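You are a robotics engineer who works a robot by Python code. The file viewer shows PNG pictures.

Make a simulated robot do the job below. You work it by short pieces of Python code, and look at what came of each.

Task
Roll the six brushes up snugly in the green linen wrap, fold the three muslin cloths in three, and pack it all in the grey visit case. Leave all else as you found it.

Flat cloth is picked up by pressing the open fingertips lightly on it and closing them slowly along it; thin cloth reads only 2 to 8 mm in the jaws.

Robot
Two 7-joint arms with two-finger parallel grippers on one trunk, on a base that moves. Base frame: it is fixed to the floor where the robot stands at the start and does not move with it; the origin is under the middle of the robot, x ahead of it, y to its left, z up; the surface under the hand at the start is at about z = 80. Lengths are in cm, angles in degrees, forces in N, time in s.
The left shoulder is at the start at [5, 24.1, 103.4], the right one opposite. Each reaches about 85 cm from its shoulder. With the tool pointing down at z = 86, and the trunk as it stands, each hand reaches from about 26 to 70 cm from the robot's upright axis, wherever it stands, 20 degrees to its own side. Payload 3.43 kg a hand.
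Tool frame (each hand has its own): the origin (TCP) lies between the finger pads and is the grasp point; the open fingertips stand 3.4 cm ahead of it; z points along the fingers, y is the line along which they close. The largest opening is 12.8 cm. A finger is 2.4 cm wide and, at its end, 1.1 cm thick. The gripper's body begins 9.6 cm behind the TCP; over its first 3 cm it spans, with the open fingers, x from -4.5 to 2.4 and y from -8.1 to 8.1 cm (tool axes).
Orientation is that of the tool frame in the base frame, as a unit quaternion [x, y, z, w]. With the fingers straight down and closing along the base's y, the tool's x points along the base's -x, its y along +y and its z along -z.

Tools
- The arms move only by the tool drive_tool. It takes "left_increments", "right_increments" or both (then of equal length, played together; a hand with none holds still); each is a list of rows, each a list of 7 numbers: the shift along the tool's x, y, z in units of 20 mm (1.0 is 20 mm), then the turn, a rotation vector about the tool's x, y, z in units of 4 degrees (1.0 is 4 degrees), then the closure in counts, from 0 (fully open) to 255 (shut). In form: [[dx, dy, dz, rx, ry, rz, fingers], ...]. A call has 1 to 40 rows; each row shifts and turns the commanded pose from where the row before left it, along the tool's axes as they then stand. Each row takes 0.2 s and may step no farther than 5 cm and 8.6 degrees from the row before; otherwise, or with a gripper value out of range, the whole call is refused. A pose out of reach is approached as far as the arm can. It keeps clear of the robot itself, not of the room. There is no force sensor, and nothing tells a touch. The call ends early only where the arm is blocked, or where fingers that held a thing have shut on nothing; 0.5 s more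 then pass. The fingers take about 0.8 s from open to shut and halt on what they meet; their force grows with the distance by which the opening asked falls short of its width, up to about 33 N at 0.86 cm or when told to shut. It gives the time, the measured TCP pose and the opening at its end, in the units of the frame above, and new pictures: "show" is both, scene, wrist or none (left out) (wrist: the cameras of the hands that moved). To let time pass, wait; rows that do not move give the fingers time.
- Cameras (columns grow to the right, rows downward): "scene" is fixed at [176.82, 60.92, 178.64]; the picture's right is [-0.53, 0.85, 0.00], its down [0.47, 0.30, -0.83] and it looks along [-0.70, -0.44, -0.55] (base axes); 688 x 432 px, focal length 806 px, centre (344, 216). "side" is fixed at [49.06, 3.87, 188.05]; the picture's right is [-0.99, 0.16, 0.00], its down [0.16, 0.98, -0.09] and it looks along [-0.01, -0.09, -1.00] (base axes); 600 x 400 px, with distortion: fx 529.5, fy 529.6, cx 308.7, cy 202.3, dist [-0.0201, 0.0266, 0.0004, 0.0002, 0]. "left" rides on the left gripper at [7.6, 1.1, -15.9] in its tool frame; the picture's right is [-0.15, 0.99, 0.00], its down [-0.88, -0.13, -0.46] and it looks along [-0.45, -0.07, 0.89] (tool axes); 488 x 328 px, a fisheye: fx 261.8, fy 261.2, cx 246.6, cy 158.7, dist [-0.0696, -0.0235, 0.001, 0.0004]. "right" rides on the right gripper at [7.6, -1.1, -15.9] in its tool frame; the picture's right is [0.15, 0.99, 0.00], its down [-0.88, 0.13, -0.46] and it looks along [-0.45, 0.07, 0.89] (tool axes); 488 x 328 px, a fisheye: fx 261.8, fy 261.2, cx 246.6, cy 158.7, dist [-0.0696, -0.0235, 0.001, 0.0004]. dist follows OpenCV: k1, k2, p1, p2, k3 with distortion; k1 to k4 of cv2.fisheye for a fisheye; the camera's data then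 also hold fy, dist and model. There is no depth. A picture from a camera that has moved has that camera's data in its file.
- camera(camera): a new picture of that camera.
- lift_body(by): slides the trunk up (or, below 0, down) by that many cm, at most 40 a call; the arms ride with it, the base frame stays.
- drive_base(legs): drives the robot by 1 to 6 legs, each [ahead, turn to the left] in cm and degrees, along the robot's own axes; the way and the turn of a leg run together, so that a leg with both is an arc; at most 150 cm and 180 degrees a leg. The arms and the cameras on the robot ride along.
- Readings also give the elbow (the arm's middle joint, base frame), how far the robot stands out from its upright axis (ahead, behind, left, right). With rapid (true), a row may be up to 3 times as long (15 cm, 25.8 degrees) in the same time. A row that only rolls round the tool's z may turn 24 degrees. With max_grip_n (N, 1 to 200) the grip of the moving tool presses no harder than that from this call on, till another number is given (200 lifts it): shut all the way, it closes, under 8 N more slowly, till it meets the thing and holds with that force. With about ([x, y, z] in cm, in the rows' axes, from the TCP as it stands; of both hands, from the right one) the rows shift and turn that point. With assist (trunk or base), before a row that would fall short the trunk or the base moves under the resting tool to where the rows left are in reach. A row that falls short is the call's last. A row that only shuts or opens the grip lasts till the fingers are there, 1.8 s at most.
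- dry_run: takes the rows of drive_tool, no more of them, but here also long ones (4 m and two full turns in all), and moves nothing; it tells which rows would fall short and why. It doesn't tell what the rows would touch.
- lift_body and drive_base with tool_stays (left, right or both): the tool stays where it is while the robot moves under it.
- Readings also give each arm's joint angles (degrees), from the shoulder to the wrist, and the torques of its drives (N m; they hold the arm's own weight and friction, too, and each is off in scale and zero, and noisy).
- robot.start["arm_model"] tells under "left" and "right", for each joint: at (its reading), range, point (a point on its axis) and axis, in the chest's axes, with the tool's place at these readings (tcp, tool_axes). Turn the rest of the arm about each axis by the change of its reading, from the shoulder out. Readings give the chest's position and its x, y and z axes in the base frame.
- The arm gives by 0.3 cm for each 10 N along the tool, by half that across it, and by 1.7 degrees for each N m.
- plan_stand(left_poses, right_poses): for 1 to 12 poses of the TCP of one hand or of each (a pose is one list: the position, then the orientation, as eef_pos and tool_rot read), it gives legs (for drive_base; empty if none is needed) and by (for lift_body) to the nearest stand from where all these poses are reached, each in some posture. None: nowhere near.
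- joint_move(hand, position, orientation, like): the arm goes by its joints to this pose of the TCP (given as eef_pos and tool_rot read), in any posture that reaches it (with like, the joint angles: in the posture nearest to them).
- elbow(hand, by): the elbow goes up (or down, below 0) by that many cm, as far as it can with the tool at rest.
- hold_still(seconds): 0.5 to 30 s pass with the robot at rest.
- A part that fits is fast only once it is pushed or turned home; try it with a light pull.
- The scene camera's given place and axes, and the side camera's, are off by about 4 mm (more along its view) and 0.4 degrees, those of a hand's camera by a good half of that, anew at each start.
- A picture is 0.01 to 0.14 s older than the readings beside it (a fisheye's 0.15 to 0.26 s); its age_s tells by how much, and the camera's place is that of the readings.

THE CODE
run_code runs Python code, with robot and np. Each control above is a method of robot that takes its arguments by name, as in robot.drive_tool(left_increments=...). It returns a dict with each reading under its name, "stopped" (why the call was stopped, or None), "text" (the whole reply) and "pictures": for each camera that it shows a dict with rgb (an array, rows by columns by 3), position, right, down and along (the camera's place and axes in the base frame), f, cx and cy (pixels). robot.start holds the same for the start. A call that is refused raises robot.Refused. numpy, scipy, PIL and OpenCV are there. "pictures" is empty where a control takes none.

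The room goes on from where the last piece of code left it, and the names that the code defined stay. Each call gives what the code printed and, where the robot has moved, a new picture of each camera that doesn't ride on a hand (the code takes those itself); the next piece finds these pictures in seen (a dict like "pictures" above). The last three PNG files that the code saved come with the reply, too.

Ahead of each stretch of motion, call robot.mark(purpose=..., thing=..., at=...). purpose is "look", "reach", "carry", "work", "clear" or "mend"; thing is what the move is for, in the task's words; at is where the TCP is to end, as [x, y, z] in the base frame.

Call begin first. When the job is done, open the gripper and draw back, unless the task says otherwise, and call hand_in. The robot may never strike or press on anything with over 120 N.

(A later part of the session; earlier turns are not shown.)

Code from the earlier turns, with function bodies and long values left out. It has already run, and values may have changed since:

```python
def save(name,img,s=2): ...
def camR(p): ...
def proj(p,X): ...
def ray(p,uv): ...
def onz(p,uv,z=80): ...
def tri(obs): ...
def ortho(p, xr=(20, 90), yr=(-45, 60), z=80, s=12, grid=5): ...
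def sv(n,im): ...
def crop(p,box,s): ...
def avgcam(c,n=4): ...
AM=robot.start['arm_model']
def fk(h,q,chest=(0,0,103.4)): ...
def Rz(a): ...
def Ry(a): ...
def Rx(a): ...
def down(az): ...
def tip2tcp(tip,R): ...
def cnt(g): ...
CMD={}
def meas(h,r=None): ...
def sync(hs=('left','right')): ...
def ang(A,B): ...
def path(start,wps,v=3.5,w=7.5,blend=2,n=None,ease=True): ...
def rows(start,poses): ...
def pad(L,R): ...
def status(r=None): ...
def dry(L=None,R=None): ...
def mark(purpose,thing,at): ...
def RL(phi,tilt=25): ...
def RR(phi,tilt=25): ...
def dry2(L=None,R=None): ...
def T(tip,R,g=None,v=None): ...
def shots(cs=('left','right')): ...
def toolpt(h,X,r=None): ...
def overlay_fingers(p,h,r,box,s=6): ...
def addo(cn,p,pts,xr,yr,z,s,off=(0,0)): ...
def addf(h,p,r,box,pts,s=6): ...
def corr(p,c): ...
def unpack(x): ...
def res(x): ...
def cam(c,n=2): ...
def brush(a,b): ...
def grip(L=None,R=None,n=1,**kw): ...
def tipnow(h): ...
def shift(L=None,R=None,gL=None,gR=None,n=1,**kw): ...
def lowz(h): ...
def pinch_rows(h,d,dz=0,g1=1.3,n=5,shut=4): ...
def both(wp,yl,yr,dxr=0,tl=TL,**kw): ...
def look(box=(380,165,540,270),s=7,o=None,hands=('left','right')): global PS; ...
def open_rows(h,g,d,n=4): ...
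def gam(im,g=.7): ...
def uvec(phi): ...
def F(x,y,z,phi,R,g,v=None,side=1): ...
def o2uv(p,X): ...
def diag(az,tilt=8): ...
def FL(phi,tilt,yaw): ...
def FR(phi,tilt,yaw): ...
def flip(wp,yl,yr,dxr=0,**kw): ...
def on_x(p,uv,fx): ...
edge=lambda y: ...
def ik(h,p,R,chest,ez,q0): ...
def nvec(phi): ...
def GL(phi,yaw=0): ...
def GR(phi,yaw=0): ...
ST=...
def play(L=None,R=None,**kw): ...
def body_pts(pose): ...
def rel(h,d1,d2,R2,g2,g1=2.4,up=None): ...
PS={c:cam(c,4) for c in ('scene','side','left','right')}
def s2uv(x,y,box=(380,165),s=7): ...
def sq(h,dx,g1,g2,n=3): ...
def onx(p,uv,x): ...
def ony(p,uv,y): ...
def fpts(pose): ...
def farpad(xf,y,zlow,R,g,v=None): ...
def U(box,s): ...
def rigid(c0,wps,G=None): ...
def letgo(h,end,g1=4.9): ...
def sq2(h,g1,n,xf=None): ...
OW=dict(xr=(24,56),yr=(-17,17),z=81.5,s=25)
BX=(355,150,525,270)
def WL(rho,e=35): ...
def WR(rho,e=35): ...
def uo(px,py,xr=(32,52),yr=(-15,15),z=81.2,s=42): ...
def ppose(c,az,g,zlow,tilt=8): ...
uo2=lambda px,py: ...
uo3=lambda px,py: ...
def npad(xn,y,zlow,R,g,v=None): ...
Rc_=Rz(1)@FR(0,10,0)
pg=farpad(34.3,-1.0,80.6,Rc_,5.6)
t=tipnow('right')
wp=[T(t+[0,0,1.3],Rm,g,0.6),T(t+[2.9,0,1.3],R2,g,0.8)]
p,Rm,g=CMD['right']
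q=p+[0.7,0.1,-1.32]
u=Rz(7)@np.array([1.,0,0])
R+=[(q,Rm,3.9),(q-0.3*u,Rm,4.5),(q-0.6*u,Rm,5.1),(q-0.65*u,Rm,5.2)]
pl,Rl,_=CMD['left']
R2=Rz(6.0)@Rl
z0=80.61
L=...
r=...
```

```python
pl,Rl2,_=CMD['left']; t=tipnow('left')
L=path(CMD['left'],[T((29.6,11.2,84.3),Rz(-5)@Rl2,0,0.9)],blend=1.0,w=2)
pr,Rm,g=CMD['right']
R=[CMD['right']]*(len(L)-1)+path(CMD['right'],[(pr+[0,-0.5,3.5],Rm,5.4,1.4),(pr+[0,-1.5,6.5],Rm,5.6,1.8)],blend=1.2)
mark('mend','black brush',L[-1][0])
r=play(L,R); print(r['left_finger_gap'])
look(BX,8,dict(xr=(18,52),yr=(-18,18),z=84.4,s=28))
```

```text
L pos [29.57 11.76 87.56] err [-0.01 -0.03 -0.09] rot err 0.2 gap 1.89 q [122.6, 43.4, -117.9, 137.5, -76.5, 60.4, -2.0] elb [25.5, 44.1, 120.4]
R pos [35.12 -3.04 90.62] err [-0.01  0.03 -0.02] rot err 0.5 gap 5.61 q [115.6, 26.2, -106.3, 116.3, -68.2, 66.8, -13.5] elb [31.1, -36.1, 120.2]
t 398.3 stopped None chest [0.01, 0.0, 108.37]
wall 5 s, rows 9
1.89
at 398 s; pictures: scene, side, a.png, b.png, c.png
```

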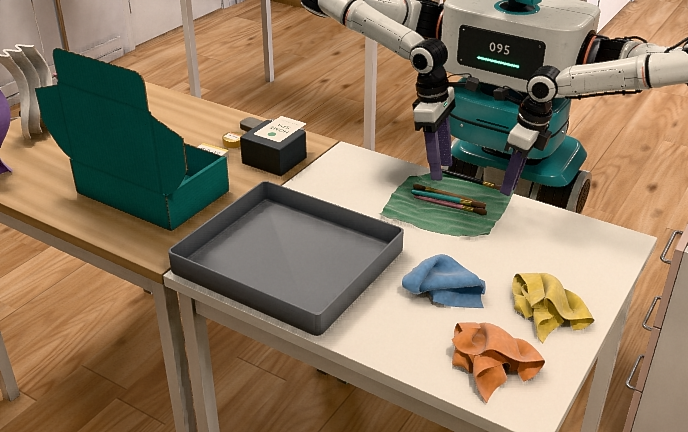

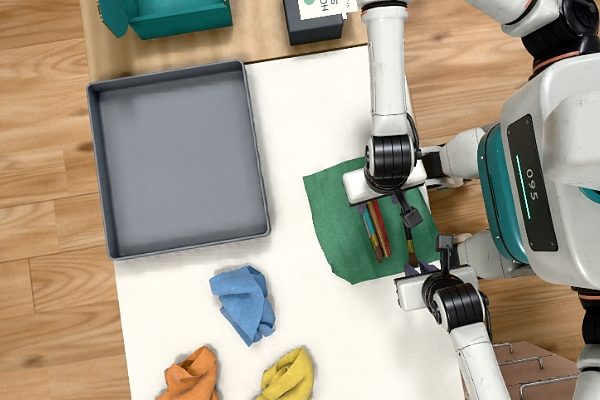

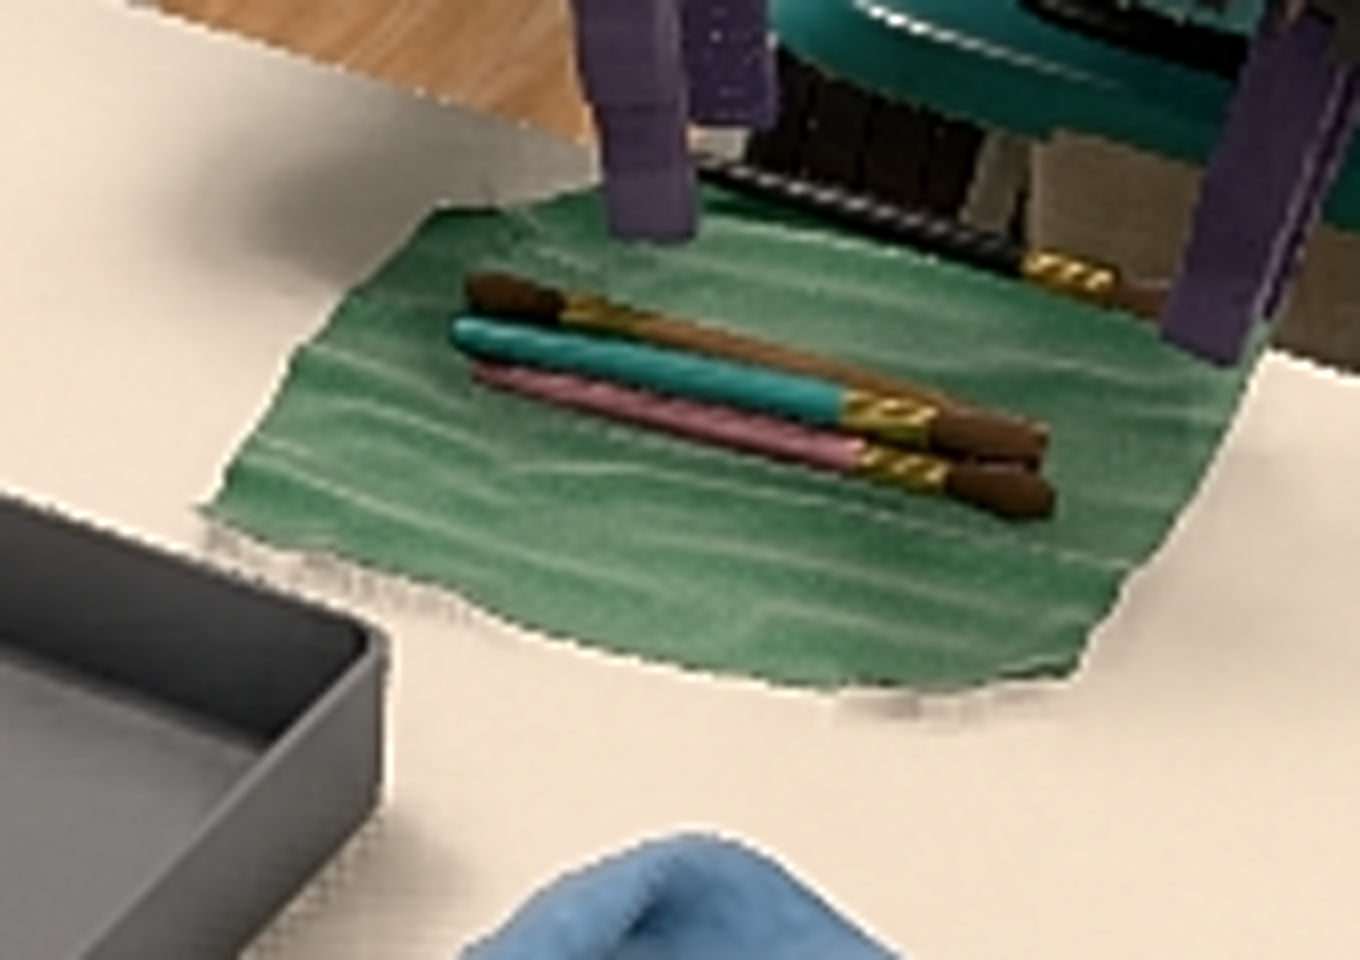

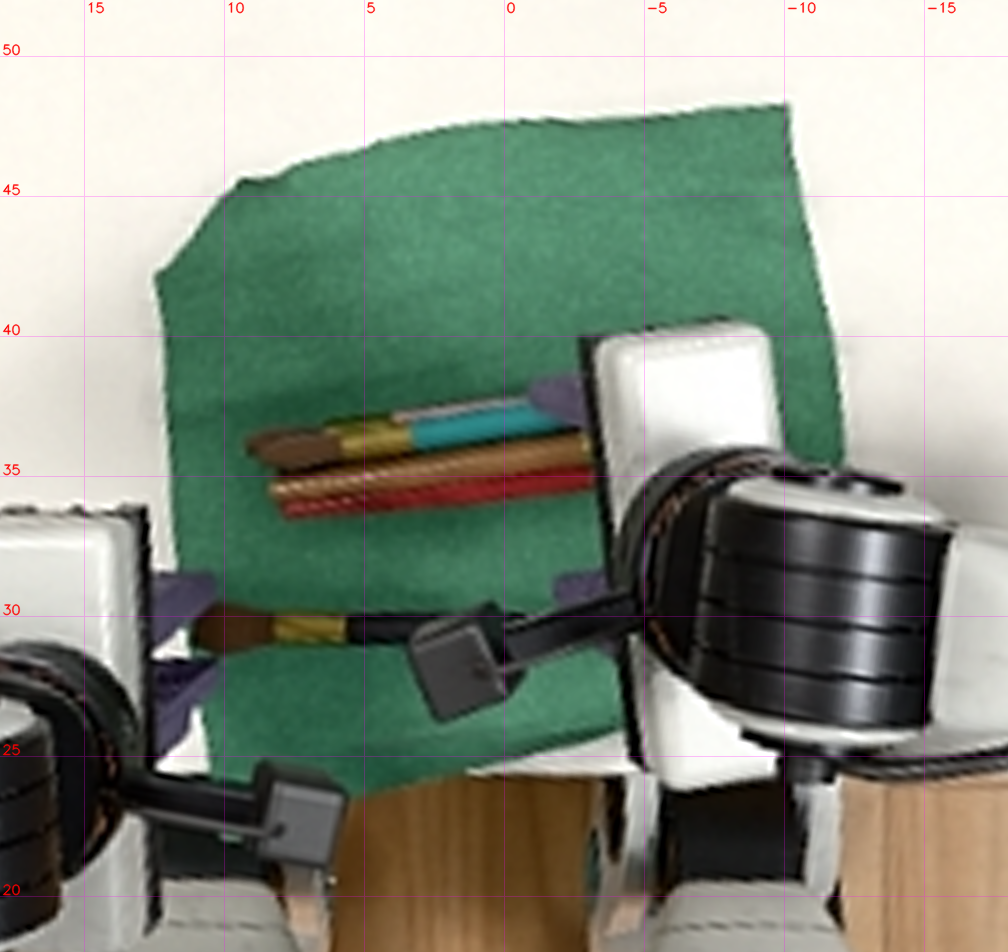

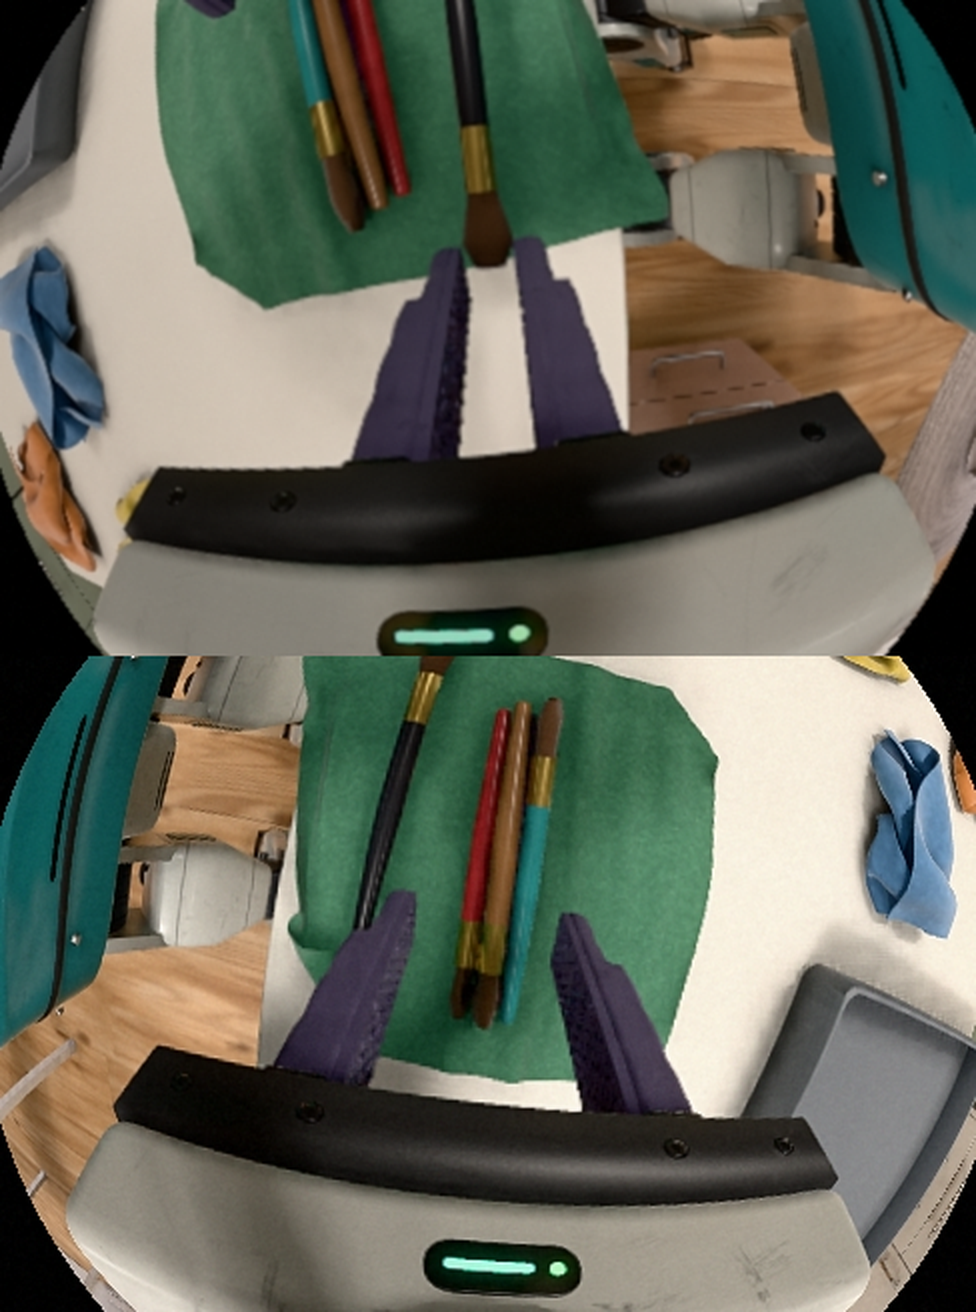

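```python
us=U(BX,8); S,Sd,Lc,Rc=PS['scene'],PS['side'],PS['left'],PS['right']
uo4=lambda px,py:proj(Sd,np.array([52-py/28,18-px/28,84.4]))
uL=lambda x,y:((x+.5)/2-.5,(y+.5)/2-.5); uR=lambda x,y:((x+.5)/2-.5,(y-656+.5)/2-.5)
for k,v in {'black fer/handle':[(S,us(1026,262)),(Sd,uo4(346,628)),(Lc,uL(473,126)),(Rc,uR(416,721))],'black fer/hair':[(S,us(1116,287)),(Sd,uo4(273,628)),(Lc,uL(482,193)),(Rc,uR(431,673))],
 'brown tip':[(S,us(1043,436)),(Sd,uo4(273,492)),(Lc,uL(378,203)),(Rc,uR(522,704))],'red tip':[(Sd,uo4(284,511)),(Lc,uL(403,190)),(Rc,uR(502,712))],
 'teal fer/handle':[(S,us(843,404)),(Sd,uo4(412,433)),(Lc,uL(320,104)),(Rc,uR(539,806))],'teal tip':[(S,us(455,330)),(Rc,uR(510,1020))],'brown fer/handle':[(S,us(643,322)),(Rc,uR(493,936))],'red fer/handle':[(Rc,uR(470,921)),(Sd,uo4(594,476))]}.items():
    X,e=tri(v); print(k,X.round(2),e)
print('black handle on y=-3',ony(S,us(745,178),-3.0), tri([(S,us(745,178)),(Rc,uR(375,880))]))
print(tipnow('left'))
```

```text
black fer/handle [29.63  5.59 84.47] [0.06, 0.06, 0.05, 0.04]
black fer/hair [29.59  8.21 84.47] [0.02, 0.03, 0.07, 0.11]
brown tip [34.17  8.25 82.1 ] [0.05, 0.11, 0.16, 0.13]
red tip [33.28  7.84 80.95] [0.15, 0.1, 0.16]
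teal fer/handle [36.3   3.21 82.52] [0.02, 0.06, 0.06, 0.1]
teal tip [37.92 -8.11 82.06] [0.05, 0.05]
brown fer/handle [35.71 -3.53 82.75] [0.23, 0.23]
red fer/handle [34.57 -3.47 81.59] [0.08, 0.08]
black handle on y=-3 [30.09227479 -3.         84.72342332] (array([29.85410757, -2.58792612, 84.62981483]), [0.48, 0.48])
[29.6 11.2 84.3]
at 398 s; pictures: none, as the robot has not moved
```

```python
pl,Rl,_=CMD['left']; R2=Rz(7.2)@Rl
L=path(CMD['left'],[T((32.0,10.4,83.9),R2,0,1.0),T((32.2,10.4,82.6),R2,0,0.6),T((32.42,10.4,82.3),R2,0,0.3)],blend=1.0,w=2.2)
Rh=FR(0,12,-30)
R=path(CMD['right'],[T((29.0,-11.5,86.0),Rh,3.6,2.0)],blend=1.5,w=5)
r=dry(L,R)
if 'every row' in r['text']:
    mark('carry','black brush',L[-1][0])
    r=play(L,R); print(r['left_finger_gap'])
    look(BX,8,dict(xr=(18,44),yr=(-16,16),z=82.3,s=36))
```

```text
8 rows; every row is in reach
L pos [32.31 10.9  85.55] err [-0.02 -0.08 -0.1 ] rot err 0.3 gap 1.89 q [120.1, 39.2, -120.7, 132.6, -80.2, 57.5, 4.6] elb [27.2, 42.4, 120.1]
R pos [ 28.98 -12.19  89.39] err [-0.02  0.02  0.06] rot err 0.5 gap 3.72 q [115.6, 49.6, -106.7, 138.2, -74.9, 68.1, -35.5] elb [24.7, -46.5, 117.1]
t 400.4 stopped None chest [-0.0, 0.0, 108.35]
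wall 3 s, rows 8
1.89
at 400 s; pictures: scene, side, a.png, b.png, c.png
```

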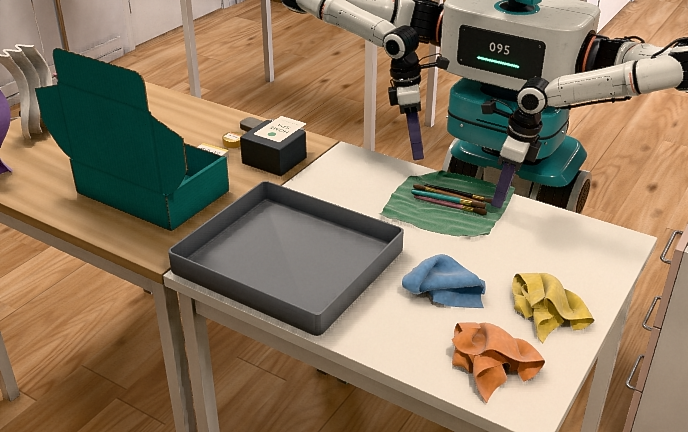

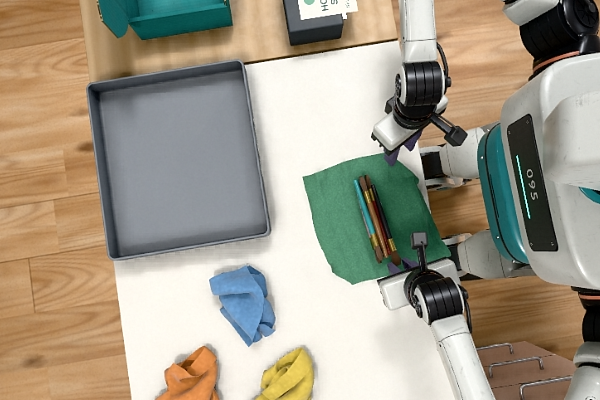

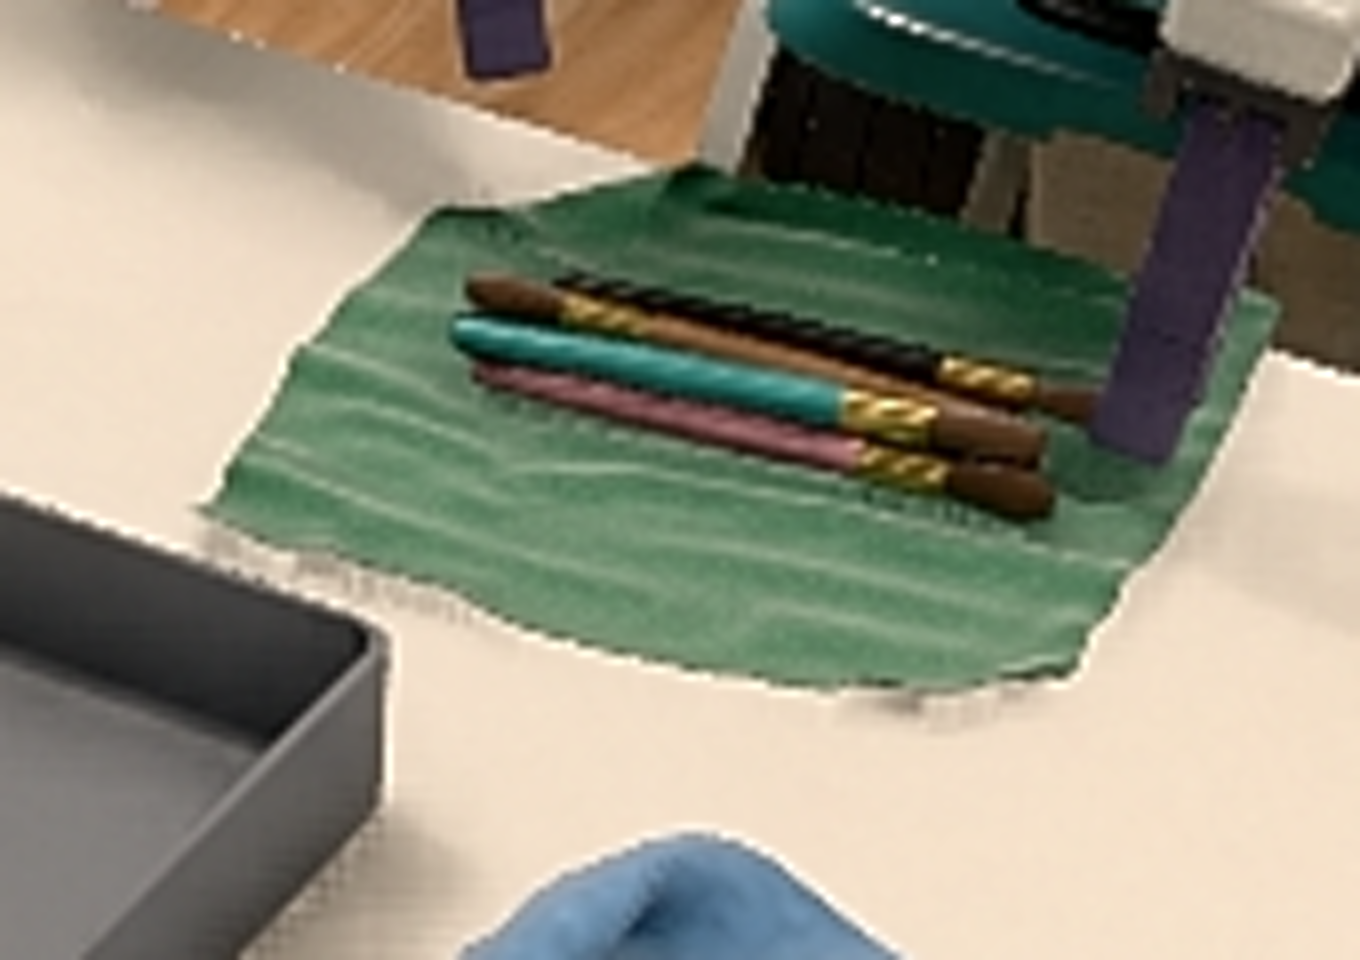

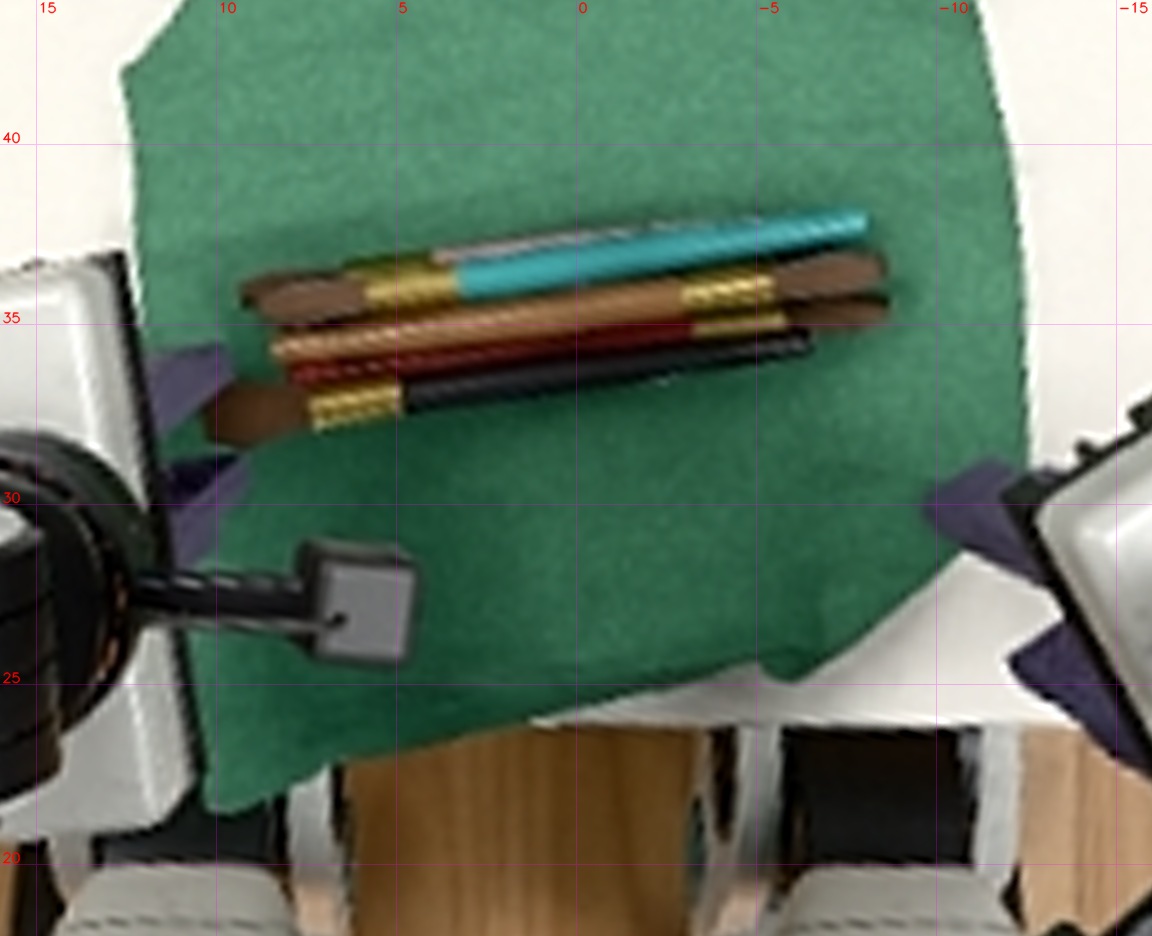

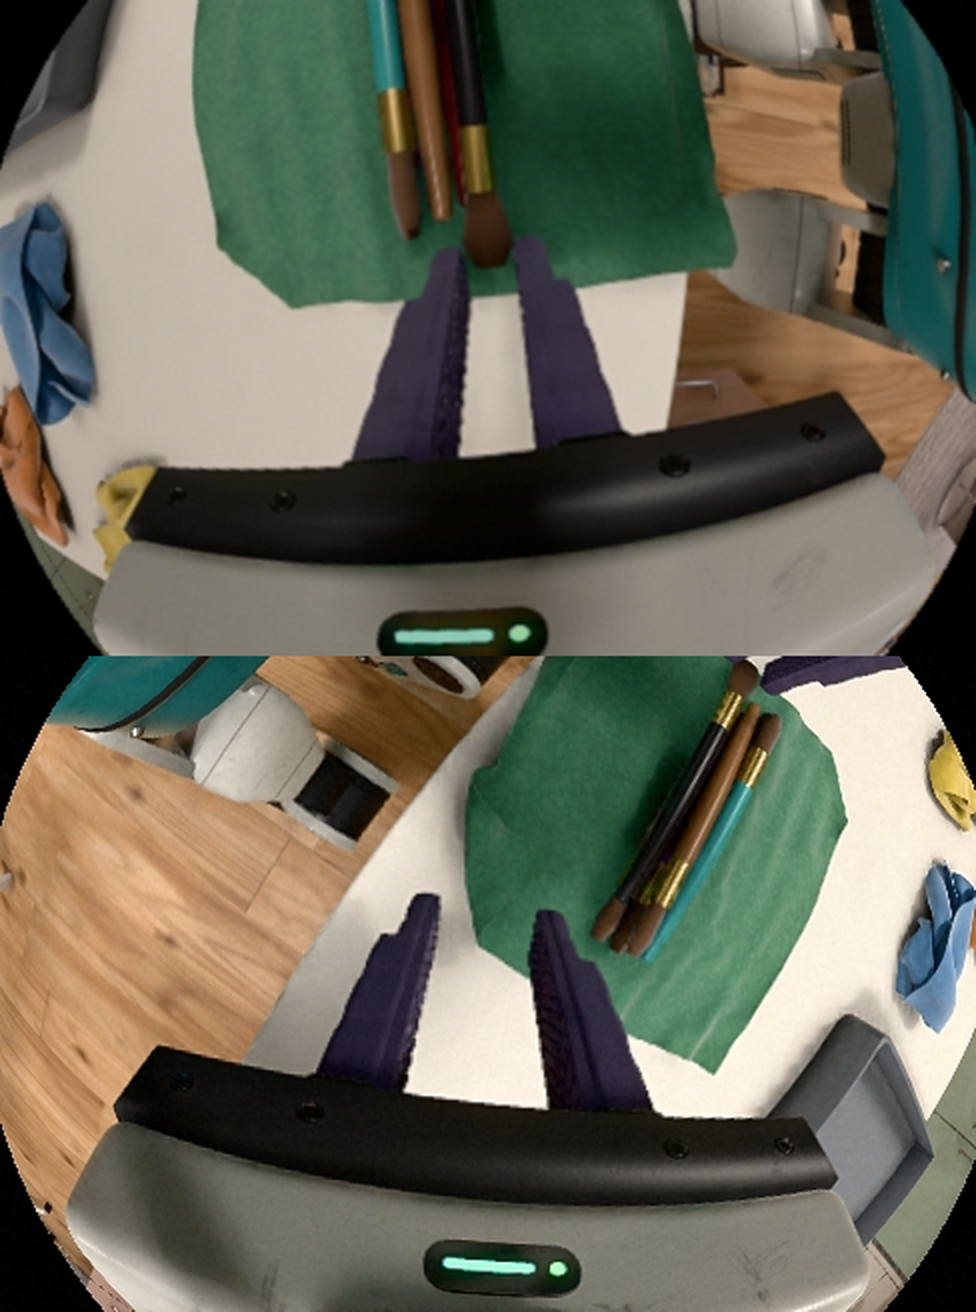

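```python
status()
look(BX,8,OW,('left','right'))
```

```text
L pos [32.31 10.9  85.55] err [-0.02 -0.08 -0.1 ] rot err 0.3 gap 1.89 q [120.1, 39.2, -120.7, 132.6, -80.2, 57.5, 4.6] elb [27.2, 42.4, 120.1]
R pos [ 28.98 -12.19  89.39] err [-0.02  0.02  0.06] rot err 0.5 gap 3.72 q [115.6, 49.6, -106.7, 138.2, -74.9, 68.1, -35.5] elb [24.7, -46.5, 117.1]
t 400.4 stopped None chest [-0.0, 0.0, 108.35]
at 400 s; pictures: a.png, b.png, c.png
```

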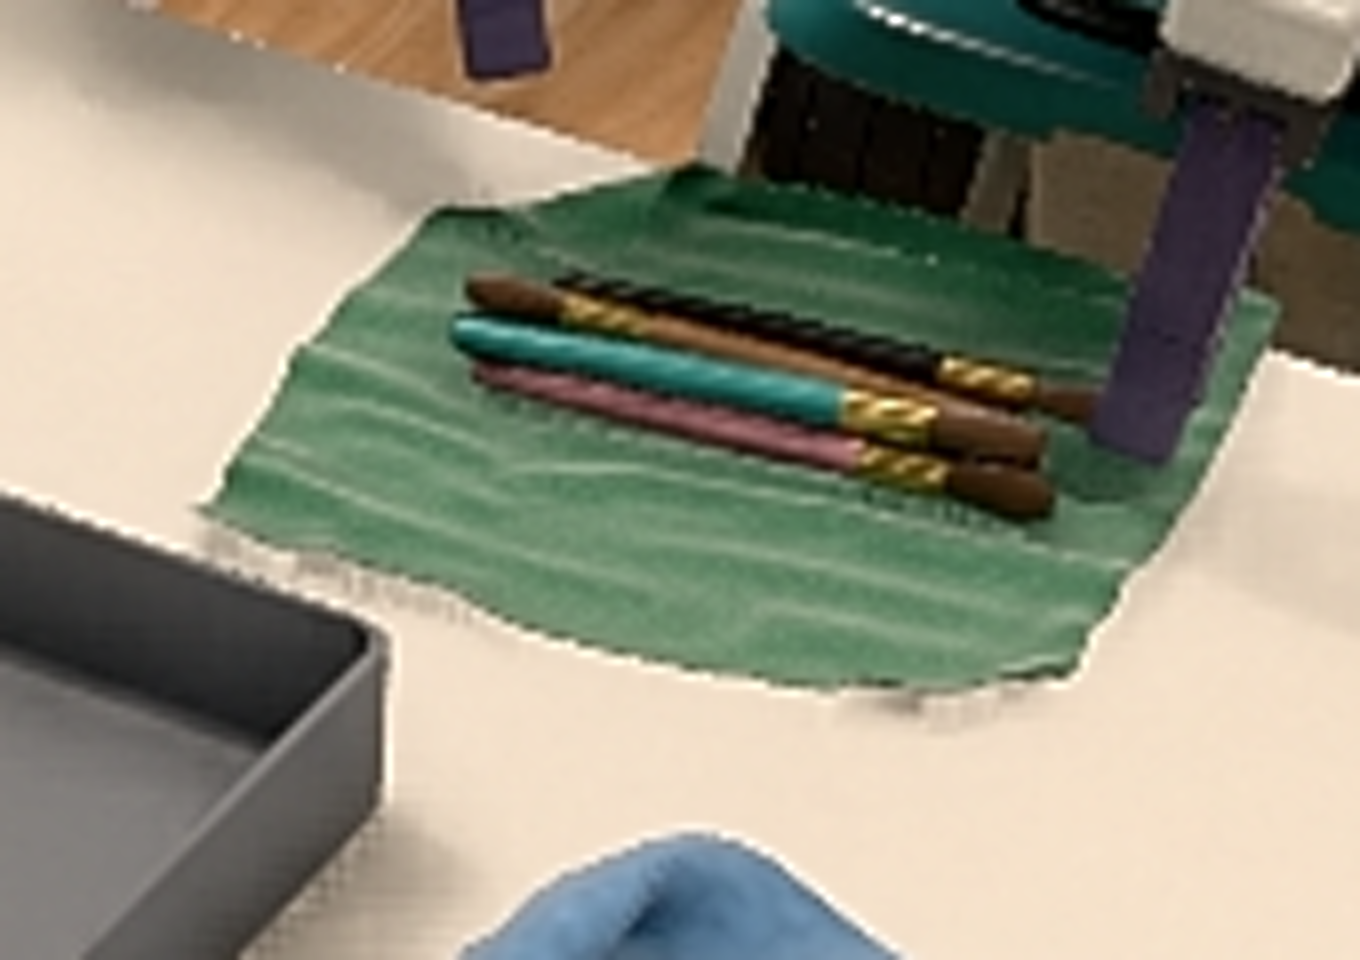

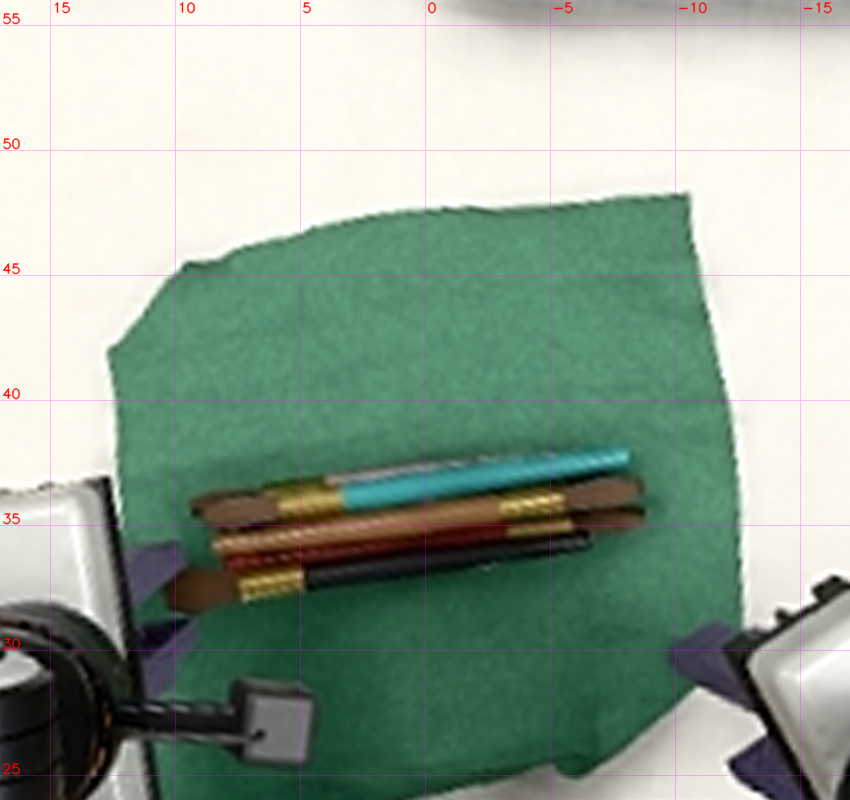

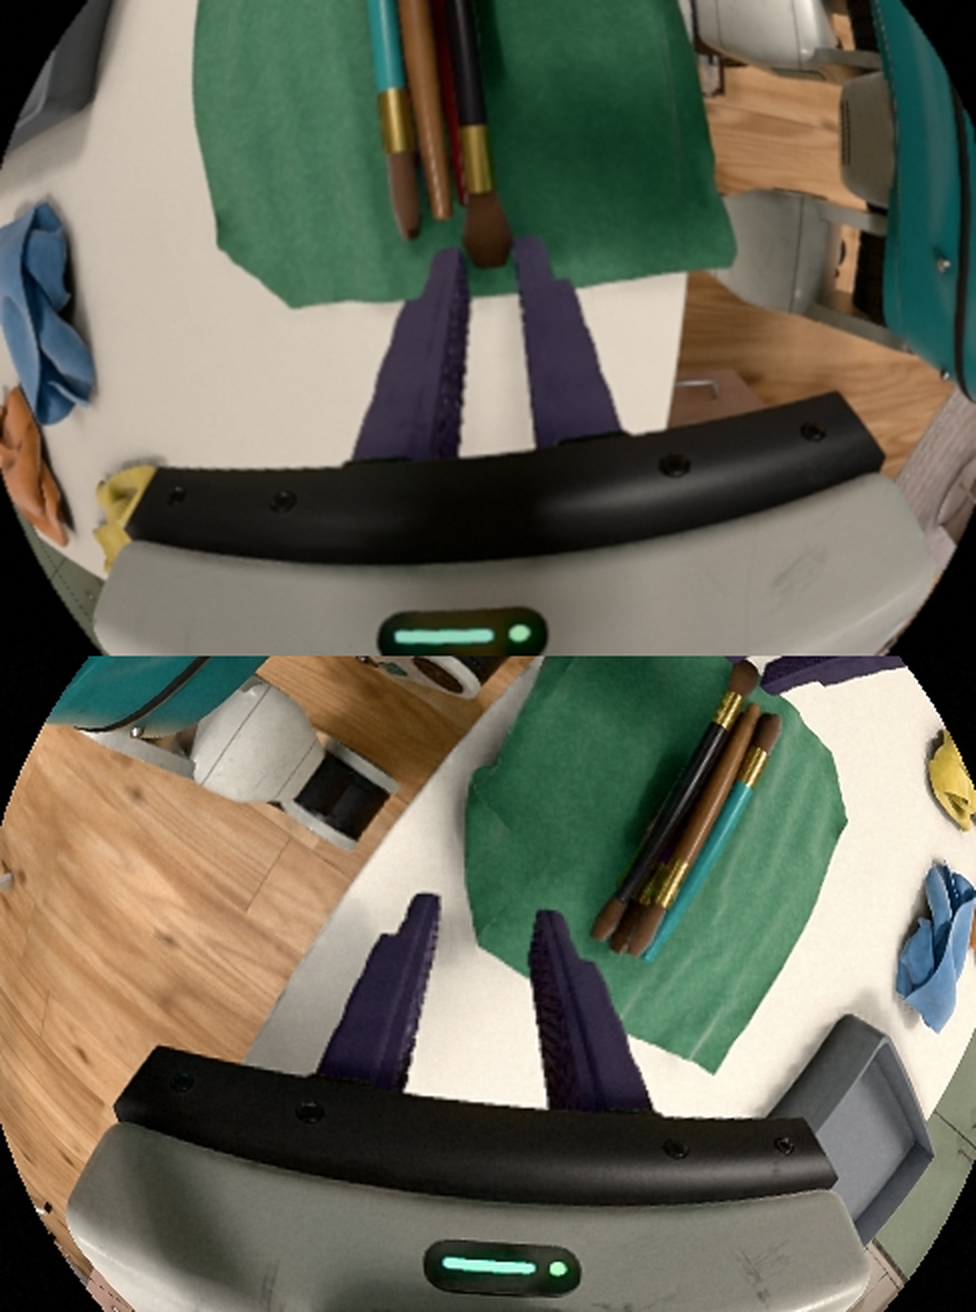

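```python
mark('carry','black brush',(32.9,10.4,82.3))
r=shift(L=(0.48,0.05,-0.05),n=2); status()
look(BX,8,OW,('left','right'))
```

```text
L pos [32.8  10.95 85.54] err [-0.01 -0.08 -0.06] rot err 0.4 gap 1.89 q [119.9, 39.1, -120.6, 131.6, -79.9, 57.8, 3.7] elb [27.3, 42.3, 120.0]
R pos [ 29.01 -12.19  89.4 ] err [0.01 0.02 0.07] rot err 0.5 gap 3.72 q [115.6, 49.6, -106.7, 138.2, -74.9, 68.1, -35.5] elb [24.7, -46.5, 117.2]
t 401.2 stopped None chest [0.01, 0.0, 108.35]
wall 3 s, rows 2
L pos [32.8  10.95 85.54] err [-0.01 -0.08 -0.06] rot err 0.4 gap 1.89 q [119.9, 39.1, -120.6, 131.6, -79.9, 57.8, 3.7] elb [27.3, 42.3, 120.0]
R pos [ 29.01 -12.19  89.4 ] err [0.01 0.02 0.07] rot err 0.5 gap 3.72 q [115.6, 49.6, -106.7, 138.2, -74.9, 68.1, -35.5] elb [24.7, -46.5, 117.2]
t 401.2 stopped None chest [0.01, 0.0, 108.35]
at 401 s; pictures: scene, side, a.png, b.png, c.png
```

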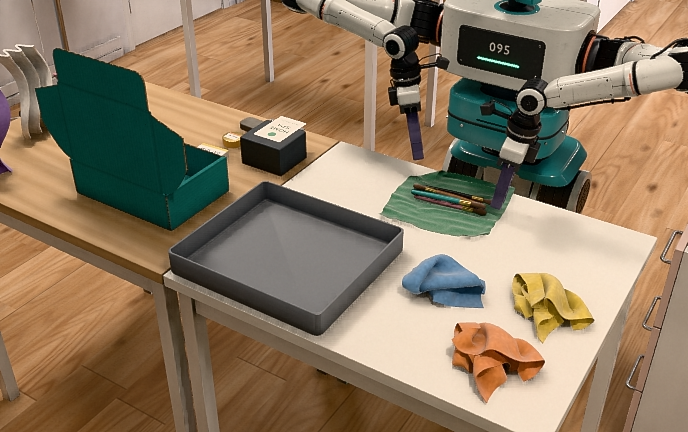

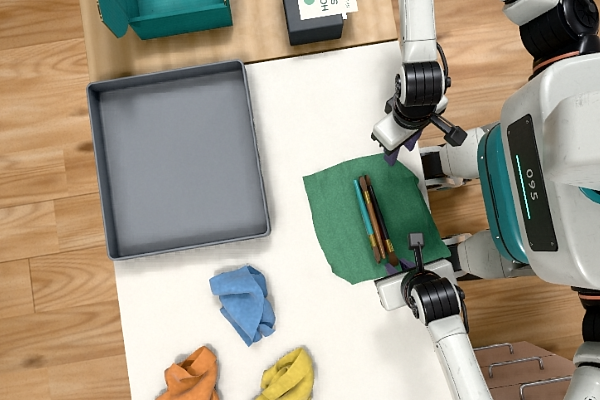

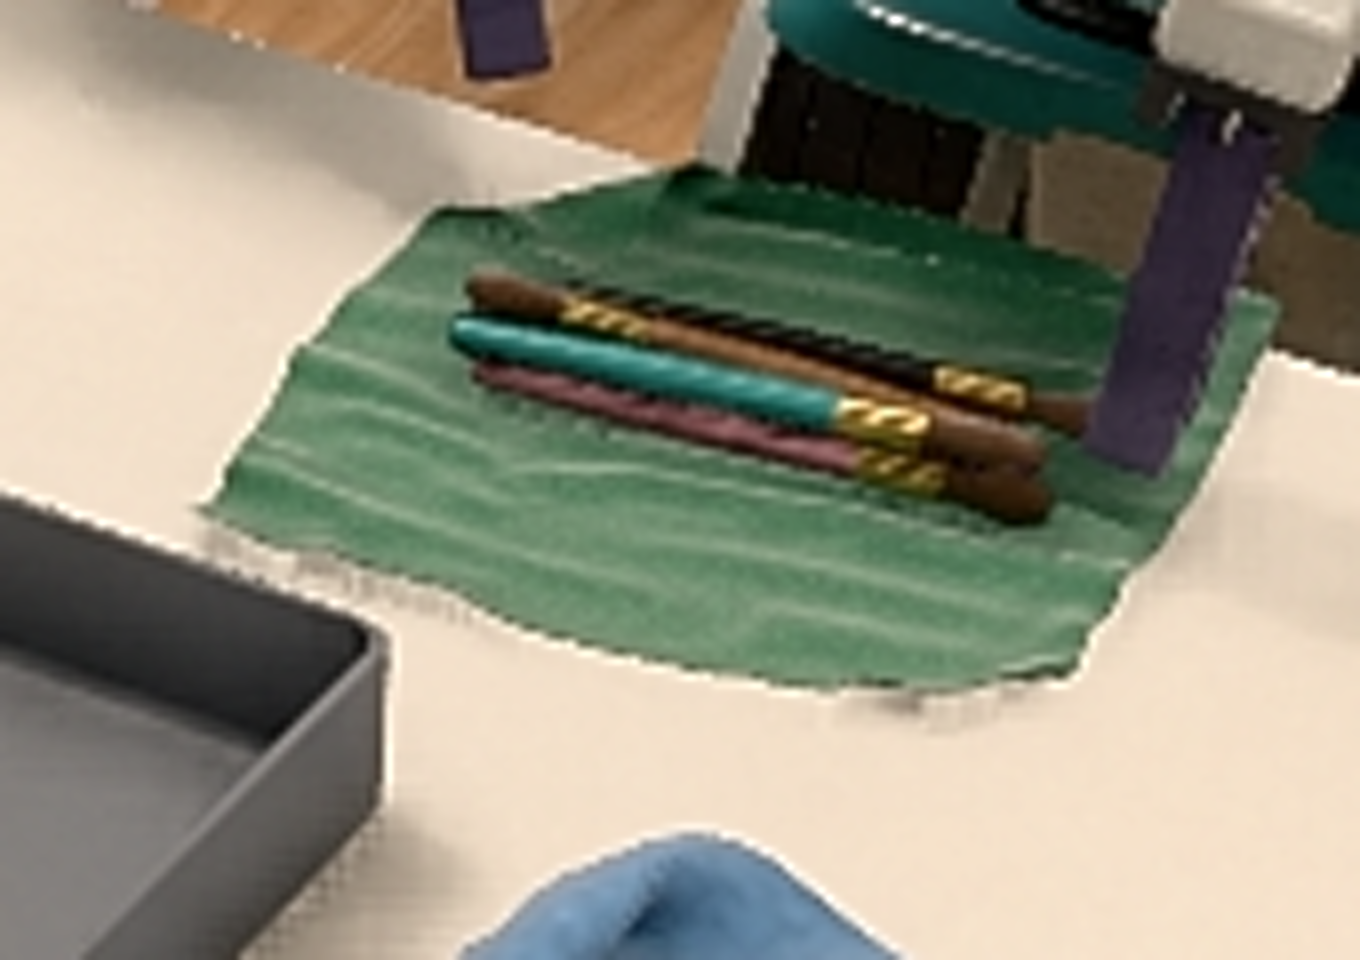

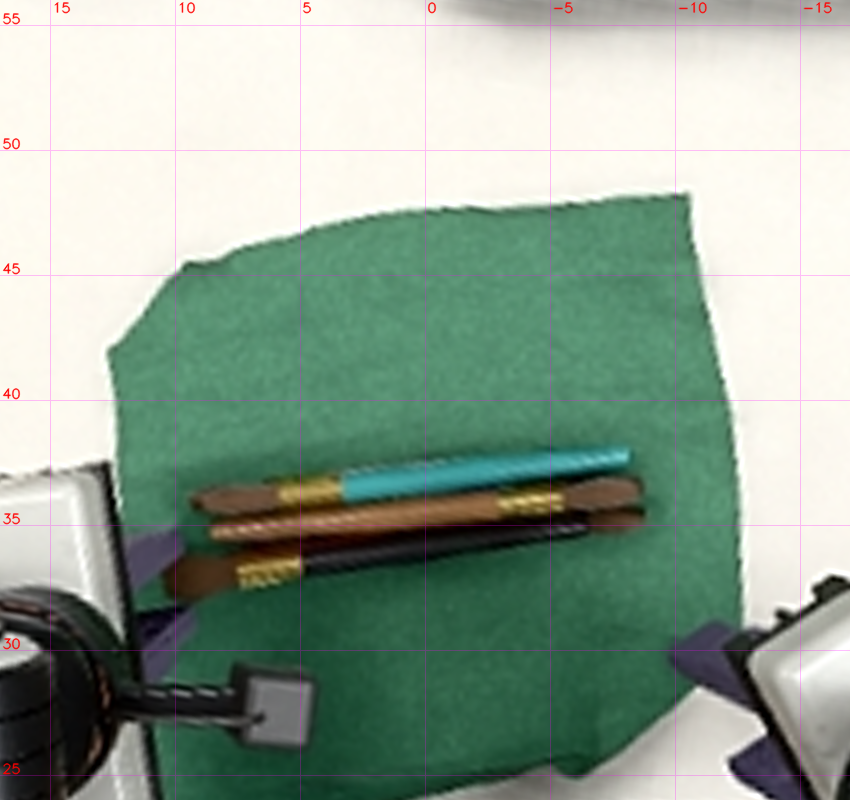

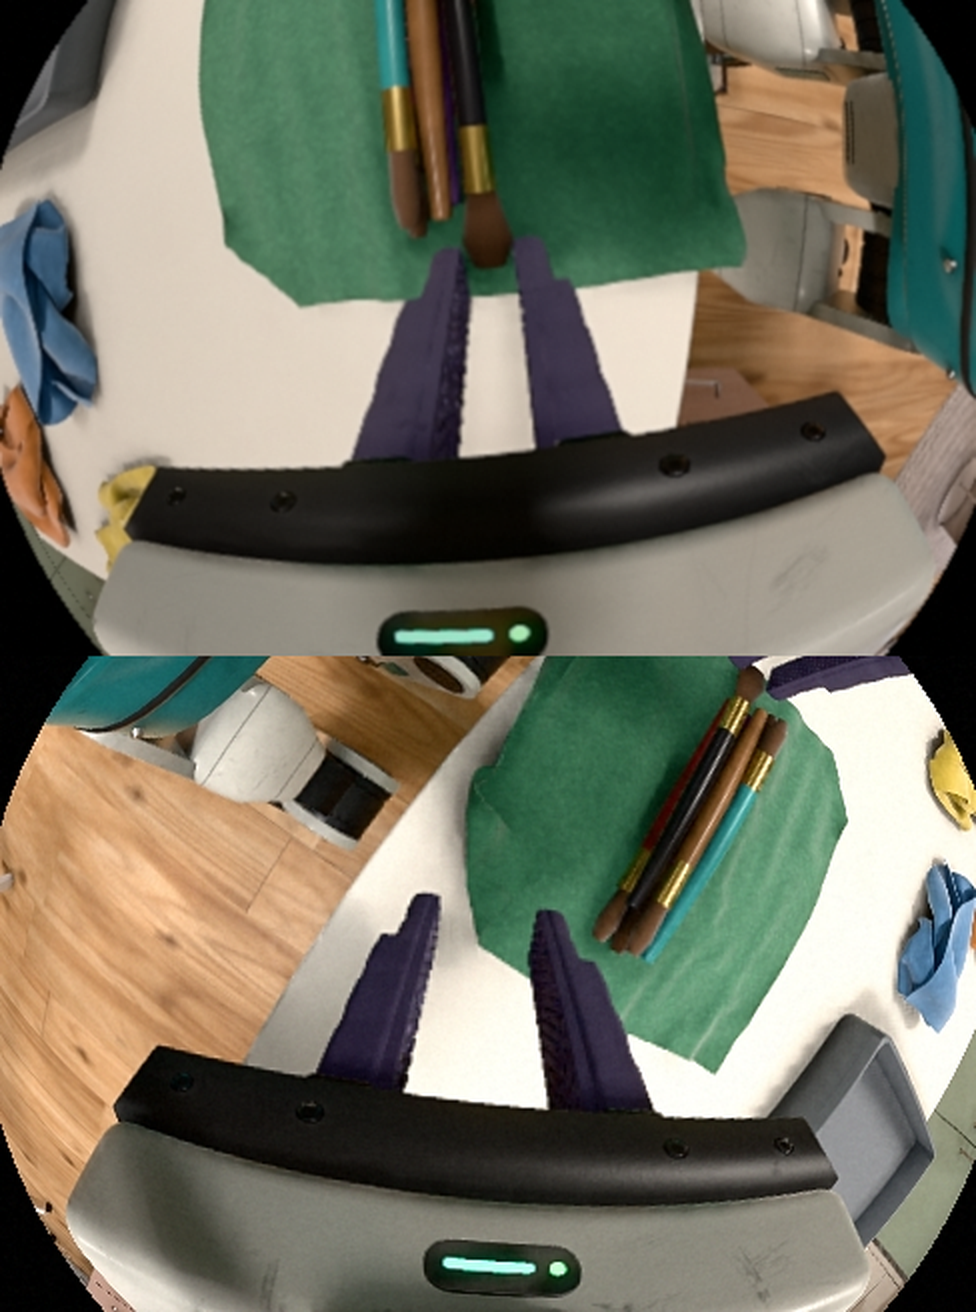

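```python
def qnow(h): return np.array(ST[h+'_joint angles'],float)
def marg(h,q):
    rg=np.array(AM[h]['range']); return np.minimum(q-rg[:,0],rg[:,1]-q)
def scan(h,poses,chest,ez=None,q0=None):
    q=qnow(h) if q0 is None else q0
    for lab,(p,R) in poses:
        q,e,el=ik(h,p,R,chest,ez or chest[2]+8,q)
        print(h[0],lab,'err %.2f'%e,np.round(q).astype(int),'minmarg %.0f j%d'%(marg(h,q).min(),marg(h,q).argmin()+1),'elb',np.round(el))
for bx,cz in((-15,108.35),(-20,103.4),(-20,108.35)):
    print('--- base',bx,'chest',cz)
    for h,F,y in(('left',FL,5.5),('right',FR,-5.5)):
        ps=[]
        for phi,x in((0,35.5),(-30,34.5),(-60,33),(-80,32),(-90,32)):
            R=Rz(7)@F(phi,19,0); ps.append((phi,(tip2tcp((x,y,82),R),R)))
        scan(h,ps,(bx,0,cz))
print('--- forward, base 0')
for h,F,y in(('left',FL,5.5),('right',FR,-5.5)):
    ps=[]
    for phi,x in((-20,35.5),(0,35.5),(30,36),(50,37),(65,38)):
        R=Rz(7)@F(phi,19,0); ps.append((phi,(tip2tcp((x,y,82),R),R)))
    scan(h,ps,(0,0,108.35))
```

```text
--- base -15 chest 108.35
l 0 err 0.00 [ 108   28 -117   91  -63   55  -31] minmarg 30 j3 elb [ 17.  37. 116.]
l -30 err 0.00 [ 109   33 -120  122 -123   51   16] minmarg 22 j4 elb [ 16.  40. 116.]
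l -60 err 0.74 [ 117    1 -147  134 -164   78   72] minmarg 0 j3 elb [ 18.  23. 121.]
l -80 err 3.61 [ 102  -11 -147  129 -164  109   70] minmarg 0 j3 elb [ 20.  17. 113.]
l -90 err 5.82 [  98  -13 -147  124 -164  115   66] minmarg 0 j6 elb [ 20.  16. 111.]
r 0 err 0.00 [ 108   25 -119   85  -56   59  -51] minmarg 28 j3 elb [ 18. -36. 116.]
r -30 err 0.00 [ 111   38 -122  119 -115   40   -7] minmarg 25 j4 elb [ 14. -42. 116.]
r -60 err 1.26 [  -7   -1  -13  135 -164   69  -95] minmarg 0 j5 elb [-12. -23.  77.]
r -80 err 0.01 [ -27  -23   -4  130 -140   44 -148] minmarg 0 j2 elb [-21. -12.  82.]
r -90 err 0.02 [ -28  -19   -3  123 -115   34 -172] minmarg 0 j7 elb [-22. -14.  82.]
--- base -20 chest 103.4
l 0 err 0.00 [ 107   24 -111   76  -59   66  -39] minmarg 36 j3 elb [ 13.  35. 111.]
l -30 err 0.00 [ 109   34 -111  112 -110   53   -1] minmarg 32 j4 elb [ 10.  40. 111.]
l -60 err 0.00 [ 109   26 -128  130 -164   71   39] minmarg 0 j5 elb [ 12.  36. 111.]
l -80 err 2.79 [ 115   -6 -147  129 -164   96   69] minmarg 0 j5 elb [ 14.  20. 115.]
l -90 err 4.68 [ 108  -10 -147  124 -164  107   67] minmarg 0 j3 elb [ 14.  17. 111.]
r 0 err 0.00 [ 107   20 -113   69  -53   70  -58] minmarg 34 j3 elb [ 14. -33. 111.]
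r -30 err 0.00 [ 110   38 -113  109  -98   44  -25] minmarg 34 j3 elb [  9. -42. 111.]
r -60 err 0.08 [  69   49  -86  130 -164   57  -10] minmarg 0 j5 elb [  5. -46.  96.]
r -80 err 0.00 [ -13  -23   -4  130 -153   52 -133] minmarg 0 j2 elb [-19. -12.  75.]
r -90 err 0.00 [ -16  -23   -1  125 -133   41 -155] minmarg 0 j2 elb [-21. -12.  75.]
--- base -20 chest 108.35
l 0 err 0.00 [ 108   21 -121   76  -54   57  -42] minmarg 26 j3 elb [ 13.  34. 116.]
l -30 err 0.00 [ 109   31 -121  111 -117   46    7] minmarg 26 j3 elb [ 11.  38. 116.]
l -60 err 1.14 [ 118    4 -147  126 -164   69   66] minmarg 0 j5 elb [ 13.  25. 121.]
l -80 err 4.38 [ 106   -8 -147  123 -164   98   67] minmarg 0 j5 elb [ 15.  19. 115.]
l -90 err 6.48 [ 100  -11 -147  118 -164  108   65] minmarg 0 j3 elb [ 15.  17. 112.]
r 0 err 0.00 [ 108   18 -124   69  -45   61  -63] minmarg 23 j3 elb [ 14. -32. 116.]
r -30 err 0.00 [ 110   34 -123  108 -105   36  -19] minmarg 24 j3 elb [ 10. -40. 116.]
r -60 err 0.49 [  12   22  -29  126 -164   62  -66] minmarg 0 j5 elb [ -7. -35.  80.]
r -80 err 0.00 [ -11    6  -18  123 -164   31 -100] minmarg 0 j5 elb [-19. -27.  78.]
r -90 err 0.01 [ -12   11  -21  117 -164   11 -100] minmarg 0 j5 elb [-20. -29.  78.]
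--- forward, base 0
l -20 err 0.00 [ 110   36 -115  142 -118   60   28] minmarg 2 j4 elb [ 30.  41. 116.]
l 0 err 0.00 [ 110   39 -114  126  -83   53    0] minmarg 18 j4 elb [ 29.  42. 116.]
l 30 err 0.00 [ 109   30 -124   97  -36   64  -37] minmarg 23 j3 elb [ 32.  38. 116.]
l 50 err 0.00 [ 108   11 -147   71    0   83  -60] minmarg 0 j3 elb [ 35.  29. 116.]
l 65 err 0.01 [  94    6 -147   47    6  104  -57] minmarg 0 j3 elb [ 36.  26. 109.]
r -20 err 0.00 [ 111   42 -118  140 -113   51    5] minmarg 4 j4 elb [ 28. -44. 116.]
r 0 err 0.00 [ 110   39 -114  122  -75   54  -21] minmarg 22 j4 elb [ 29. -42. 116.]
r 30 err 0.00 [ 108   23 -124   89  -34   73  -49] minmarg 23 j3 elb [ 33. -35. 116.]
r 50 err 0.00 [ 104    3 -147   60   -3   94  -66] minmarg 0 j3 elb [ 35. -25. 114.]
r 65 err 0.93 [  89   -3 -147   35    0  115  -62] minmarg 0 j6 elb [ 36. -21. 106.]
at 401 s; pictures: none, as the robot has not moved
```

```python
p,Rm,g0=CMD['left']; t=tipnow('left'); print(g0,t)
mark('clear','black brush',(34,11.5,88))
a=[(p,Rm,2.45)]
r=play(a,None)
look(BX,8,OW,('left',))
status()
```

```text
0.0 [32.9  10.45 82.25]
L pos [32.82 10.98 85.53] err [ 0.01 -0.05 -0.07] rot err 0.4 gap 2.5 q [119.7, 39.4, -120.5, 131.4, -79.4, 57.8, 3.0] elb [27.3, 42.5, 119.9]
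R pos [ 29.   -12.18  89.39] err [0.   0.03 0.06] rot err 0.5 gap 3.72 q [115.6, 49.6, -106.7, 138.2, -74.9, 68.1, -35.5] elb [24.7, -46.5, 117.2]
t 401.9 stopped None chest [0.01, 0.0, 108.35]
wall 2 s, rows 1
L pos [32.82 10.98 85.53] err [ 0.01 -0.05 -0.07] rot err 0.4 gap 2.5 q [119.7, 39.4, -120.5, 131.4, -79.4, 57.8, 3.0] elb [27.3, 42.5, 119.9]
R pos [ 29.   -12.18  89.39] err [0.   0.03 0.06] rot err 0.5 gap 3.72 q [115.6, 49.6, -106.7, 138.2, -74.9, 68.1, -35.5] elb [24.7, -46.5, 117.2]
t 401.9 stopped None chest [0.01, 0.0, 108.35]
at 402 s; pictures: scene, side, a.png, b.png, c.png
```

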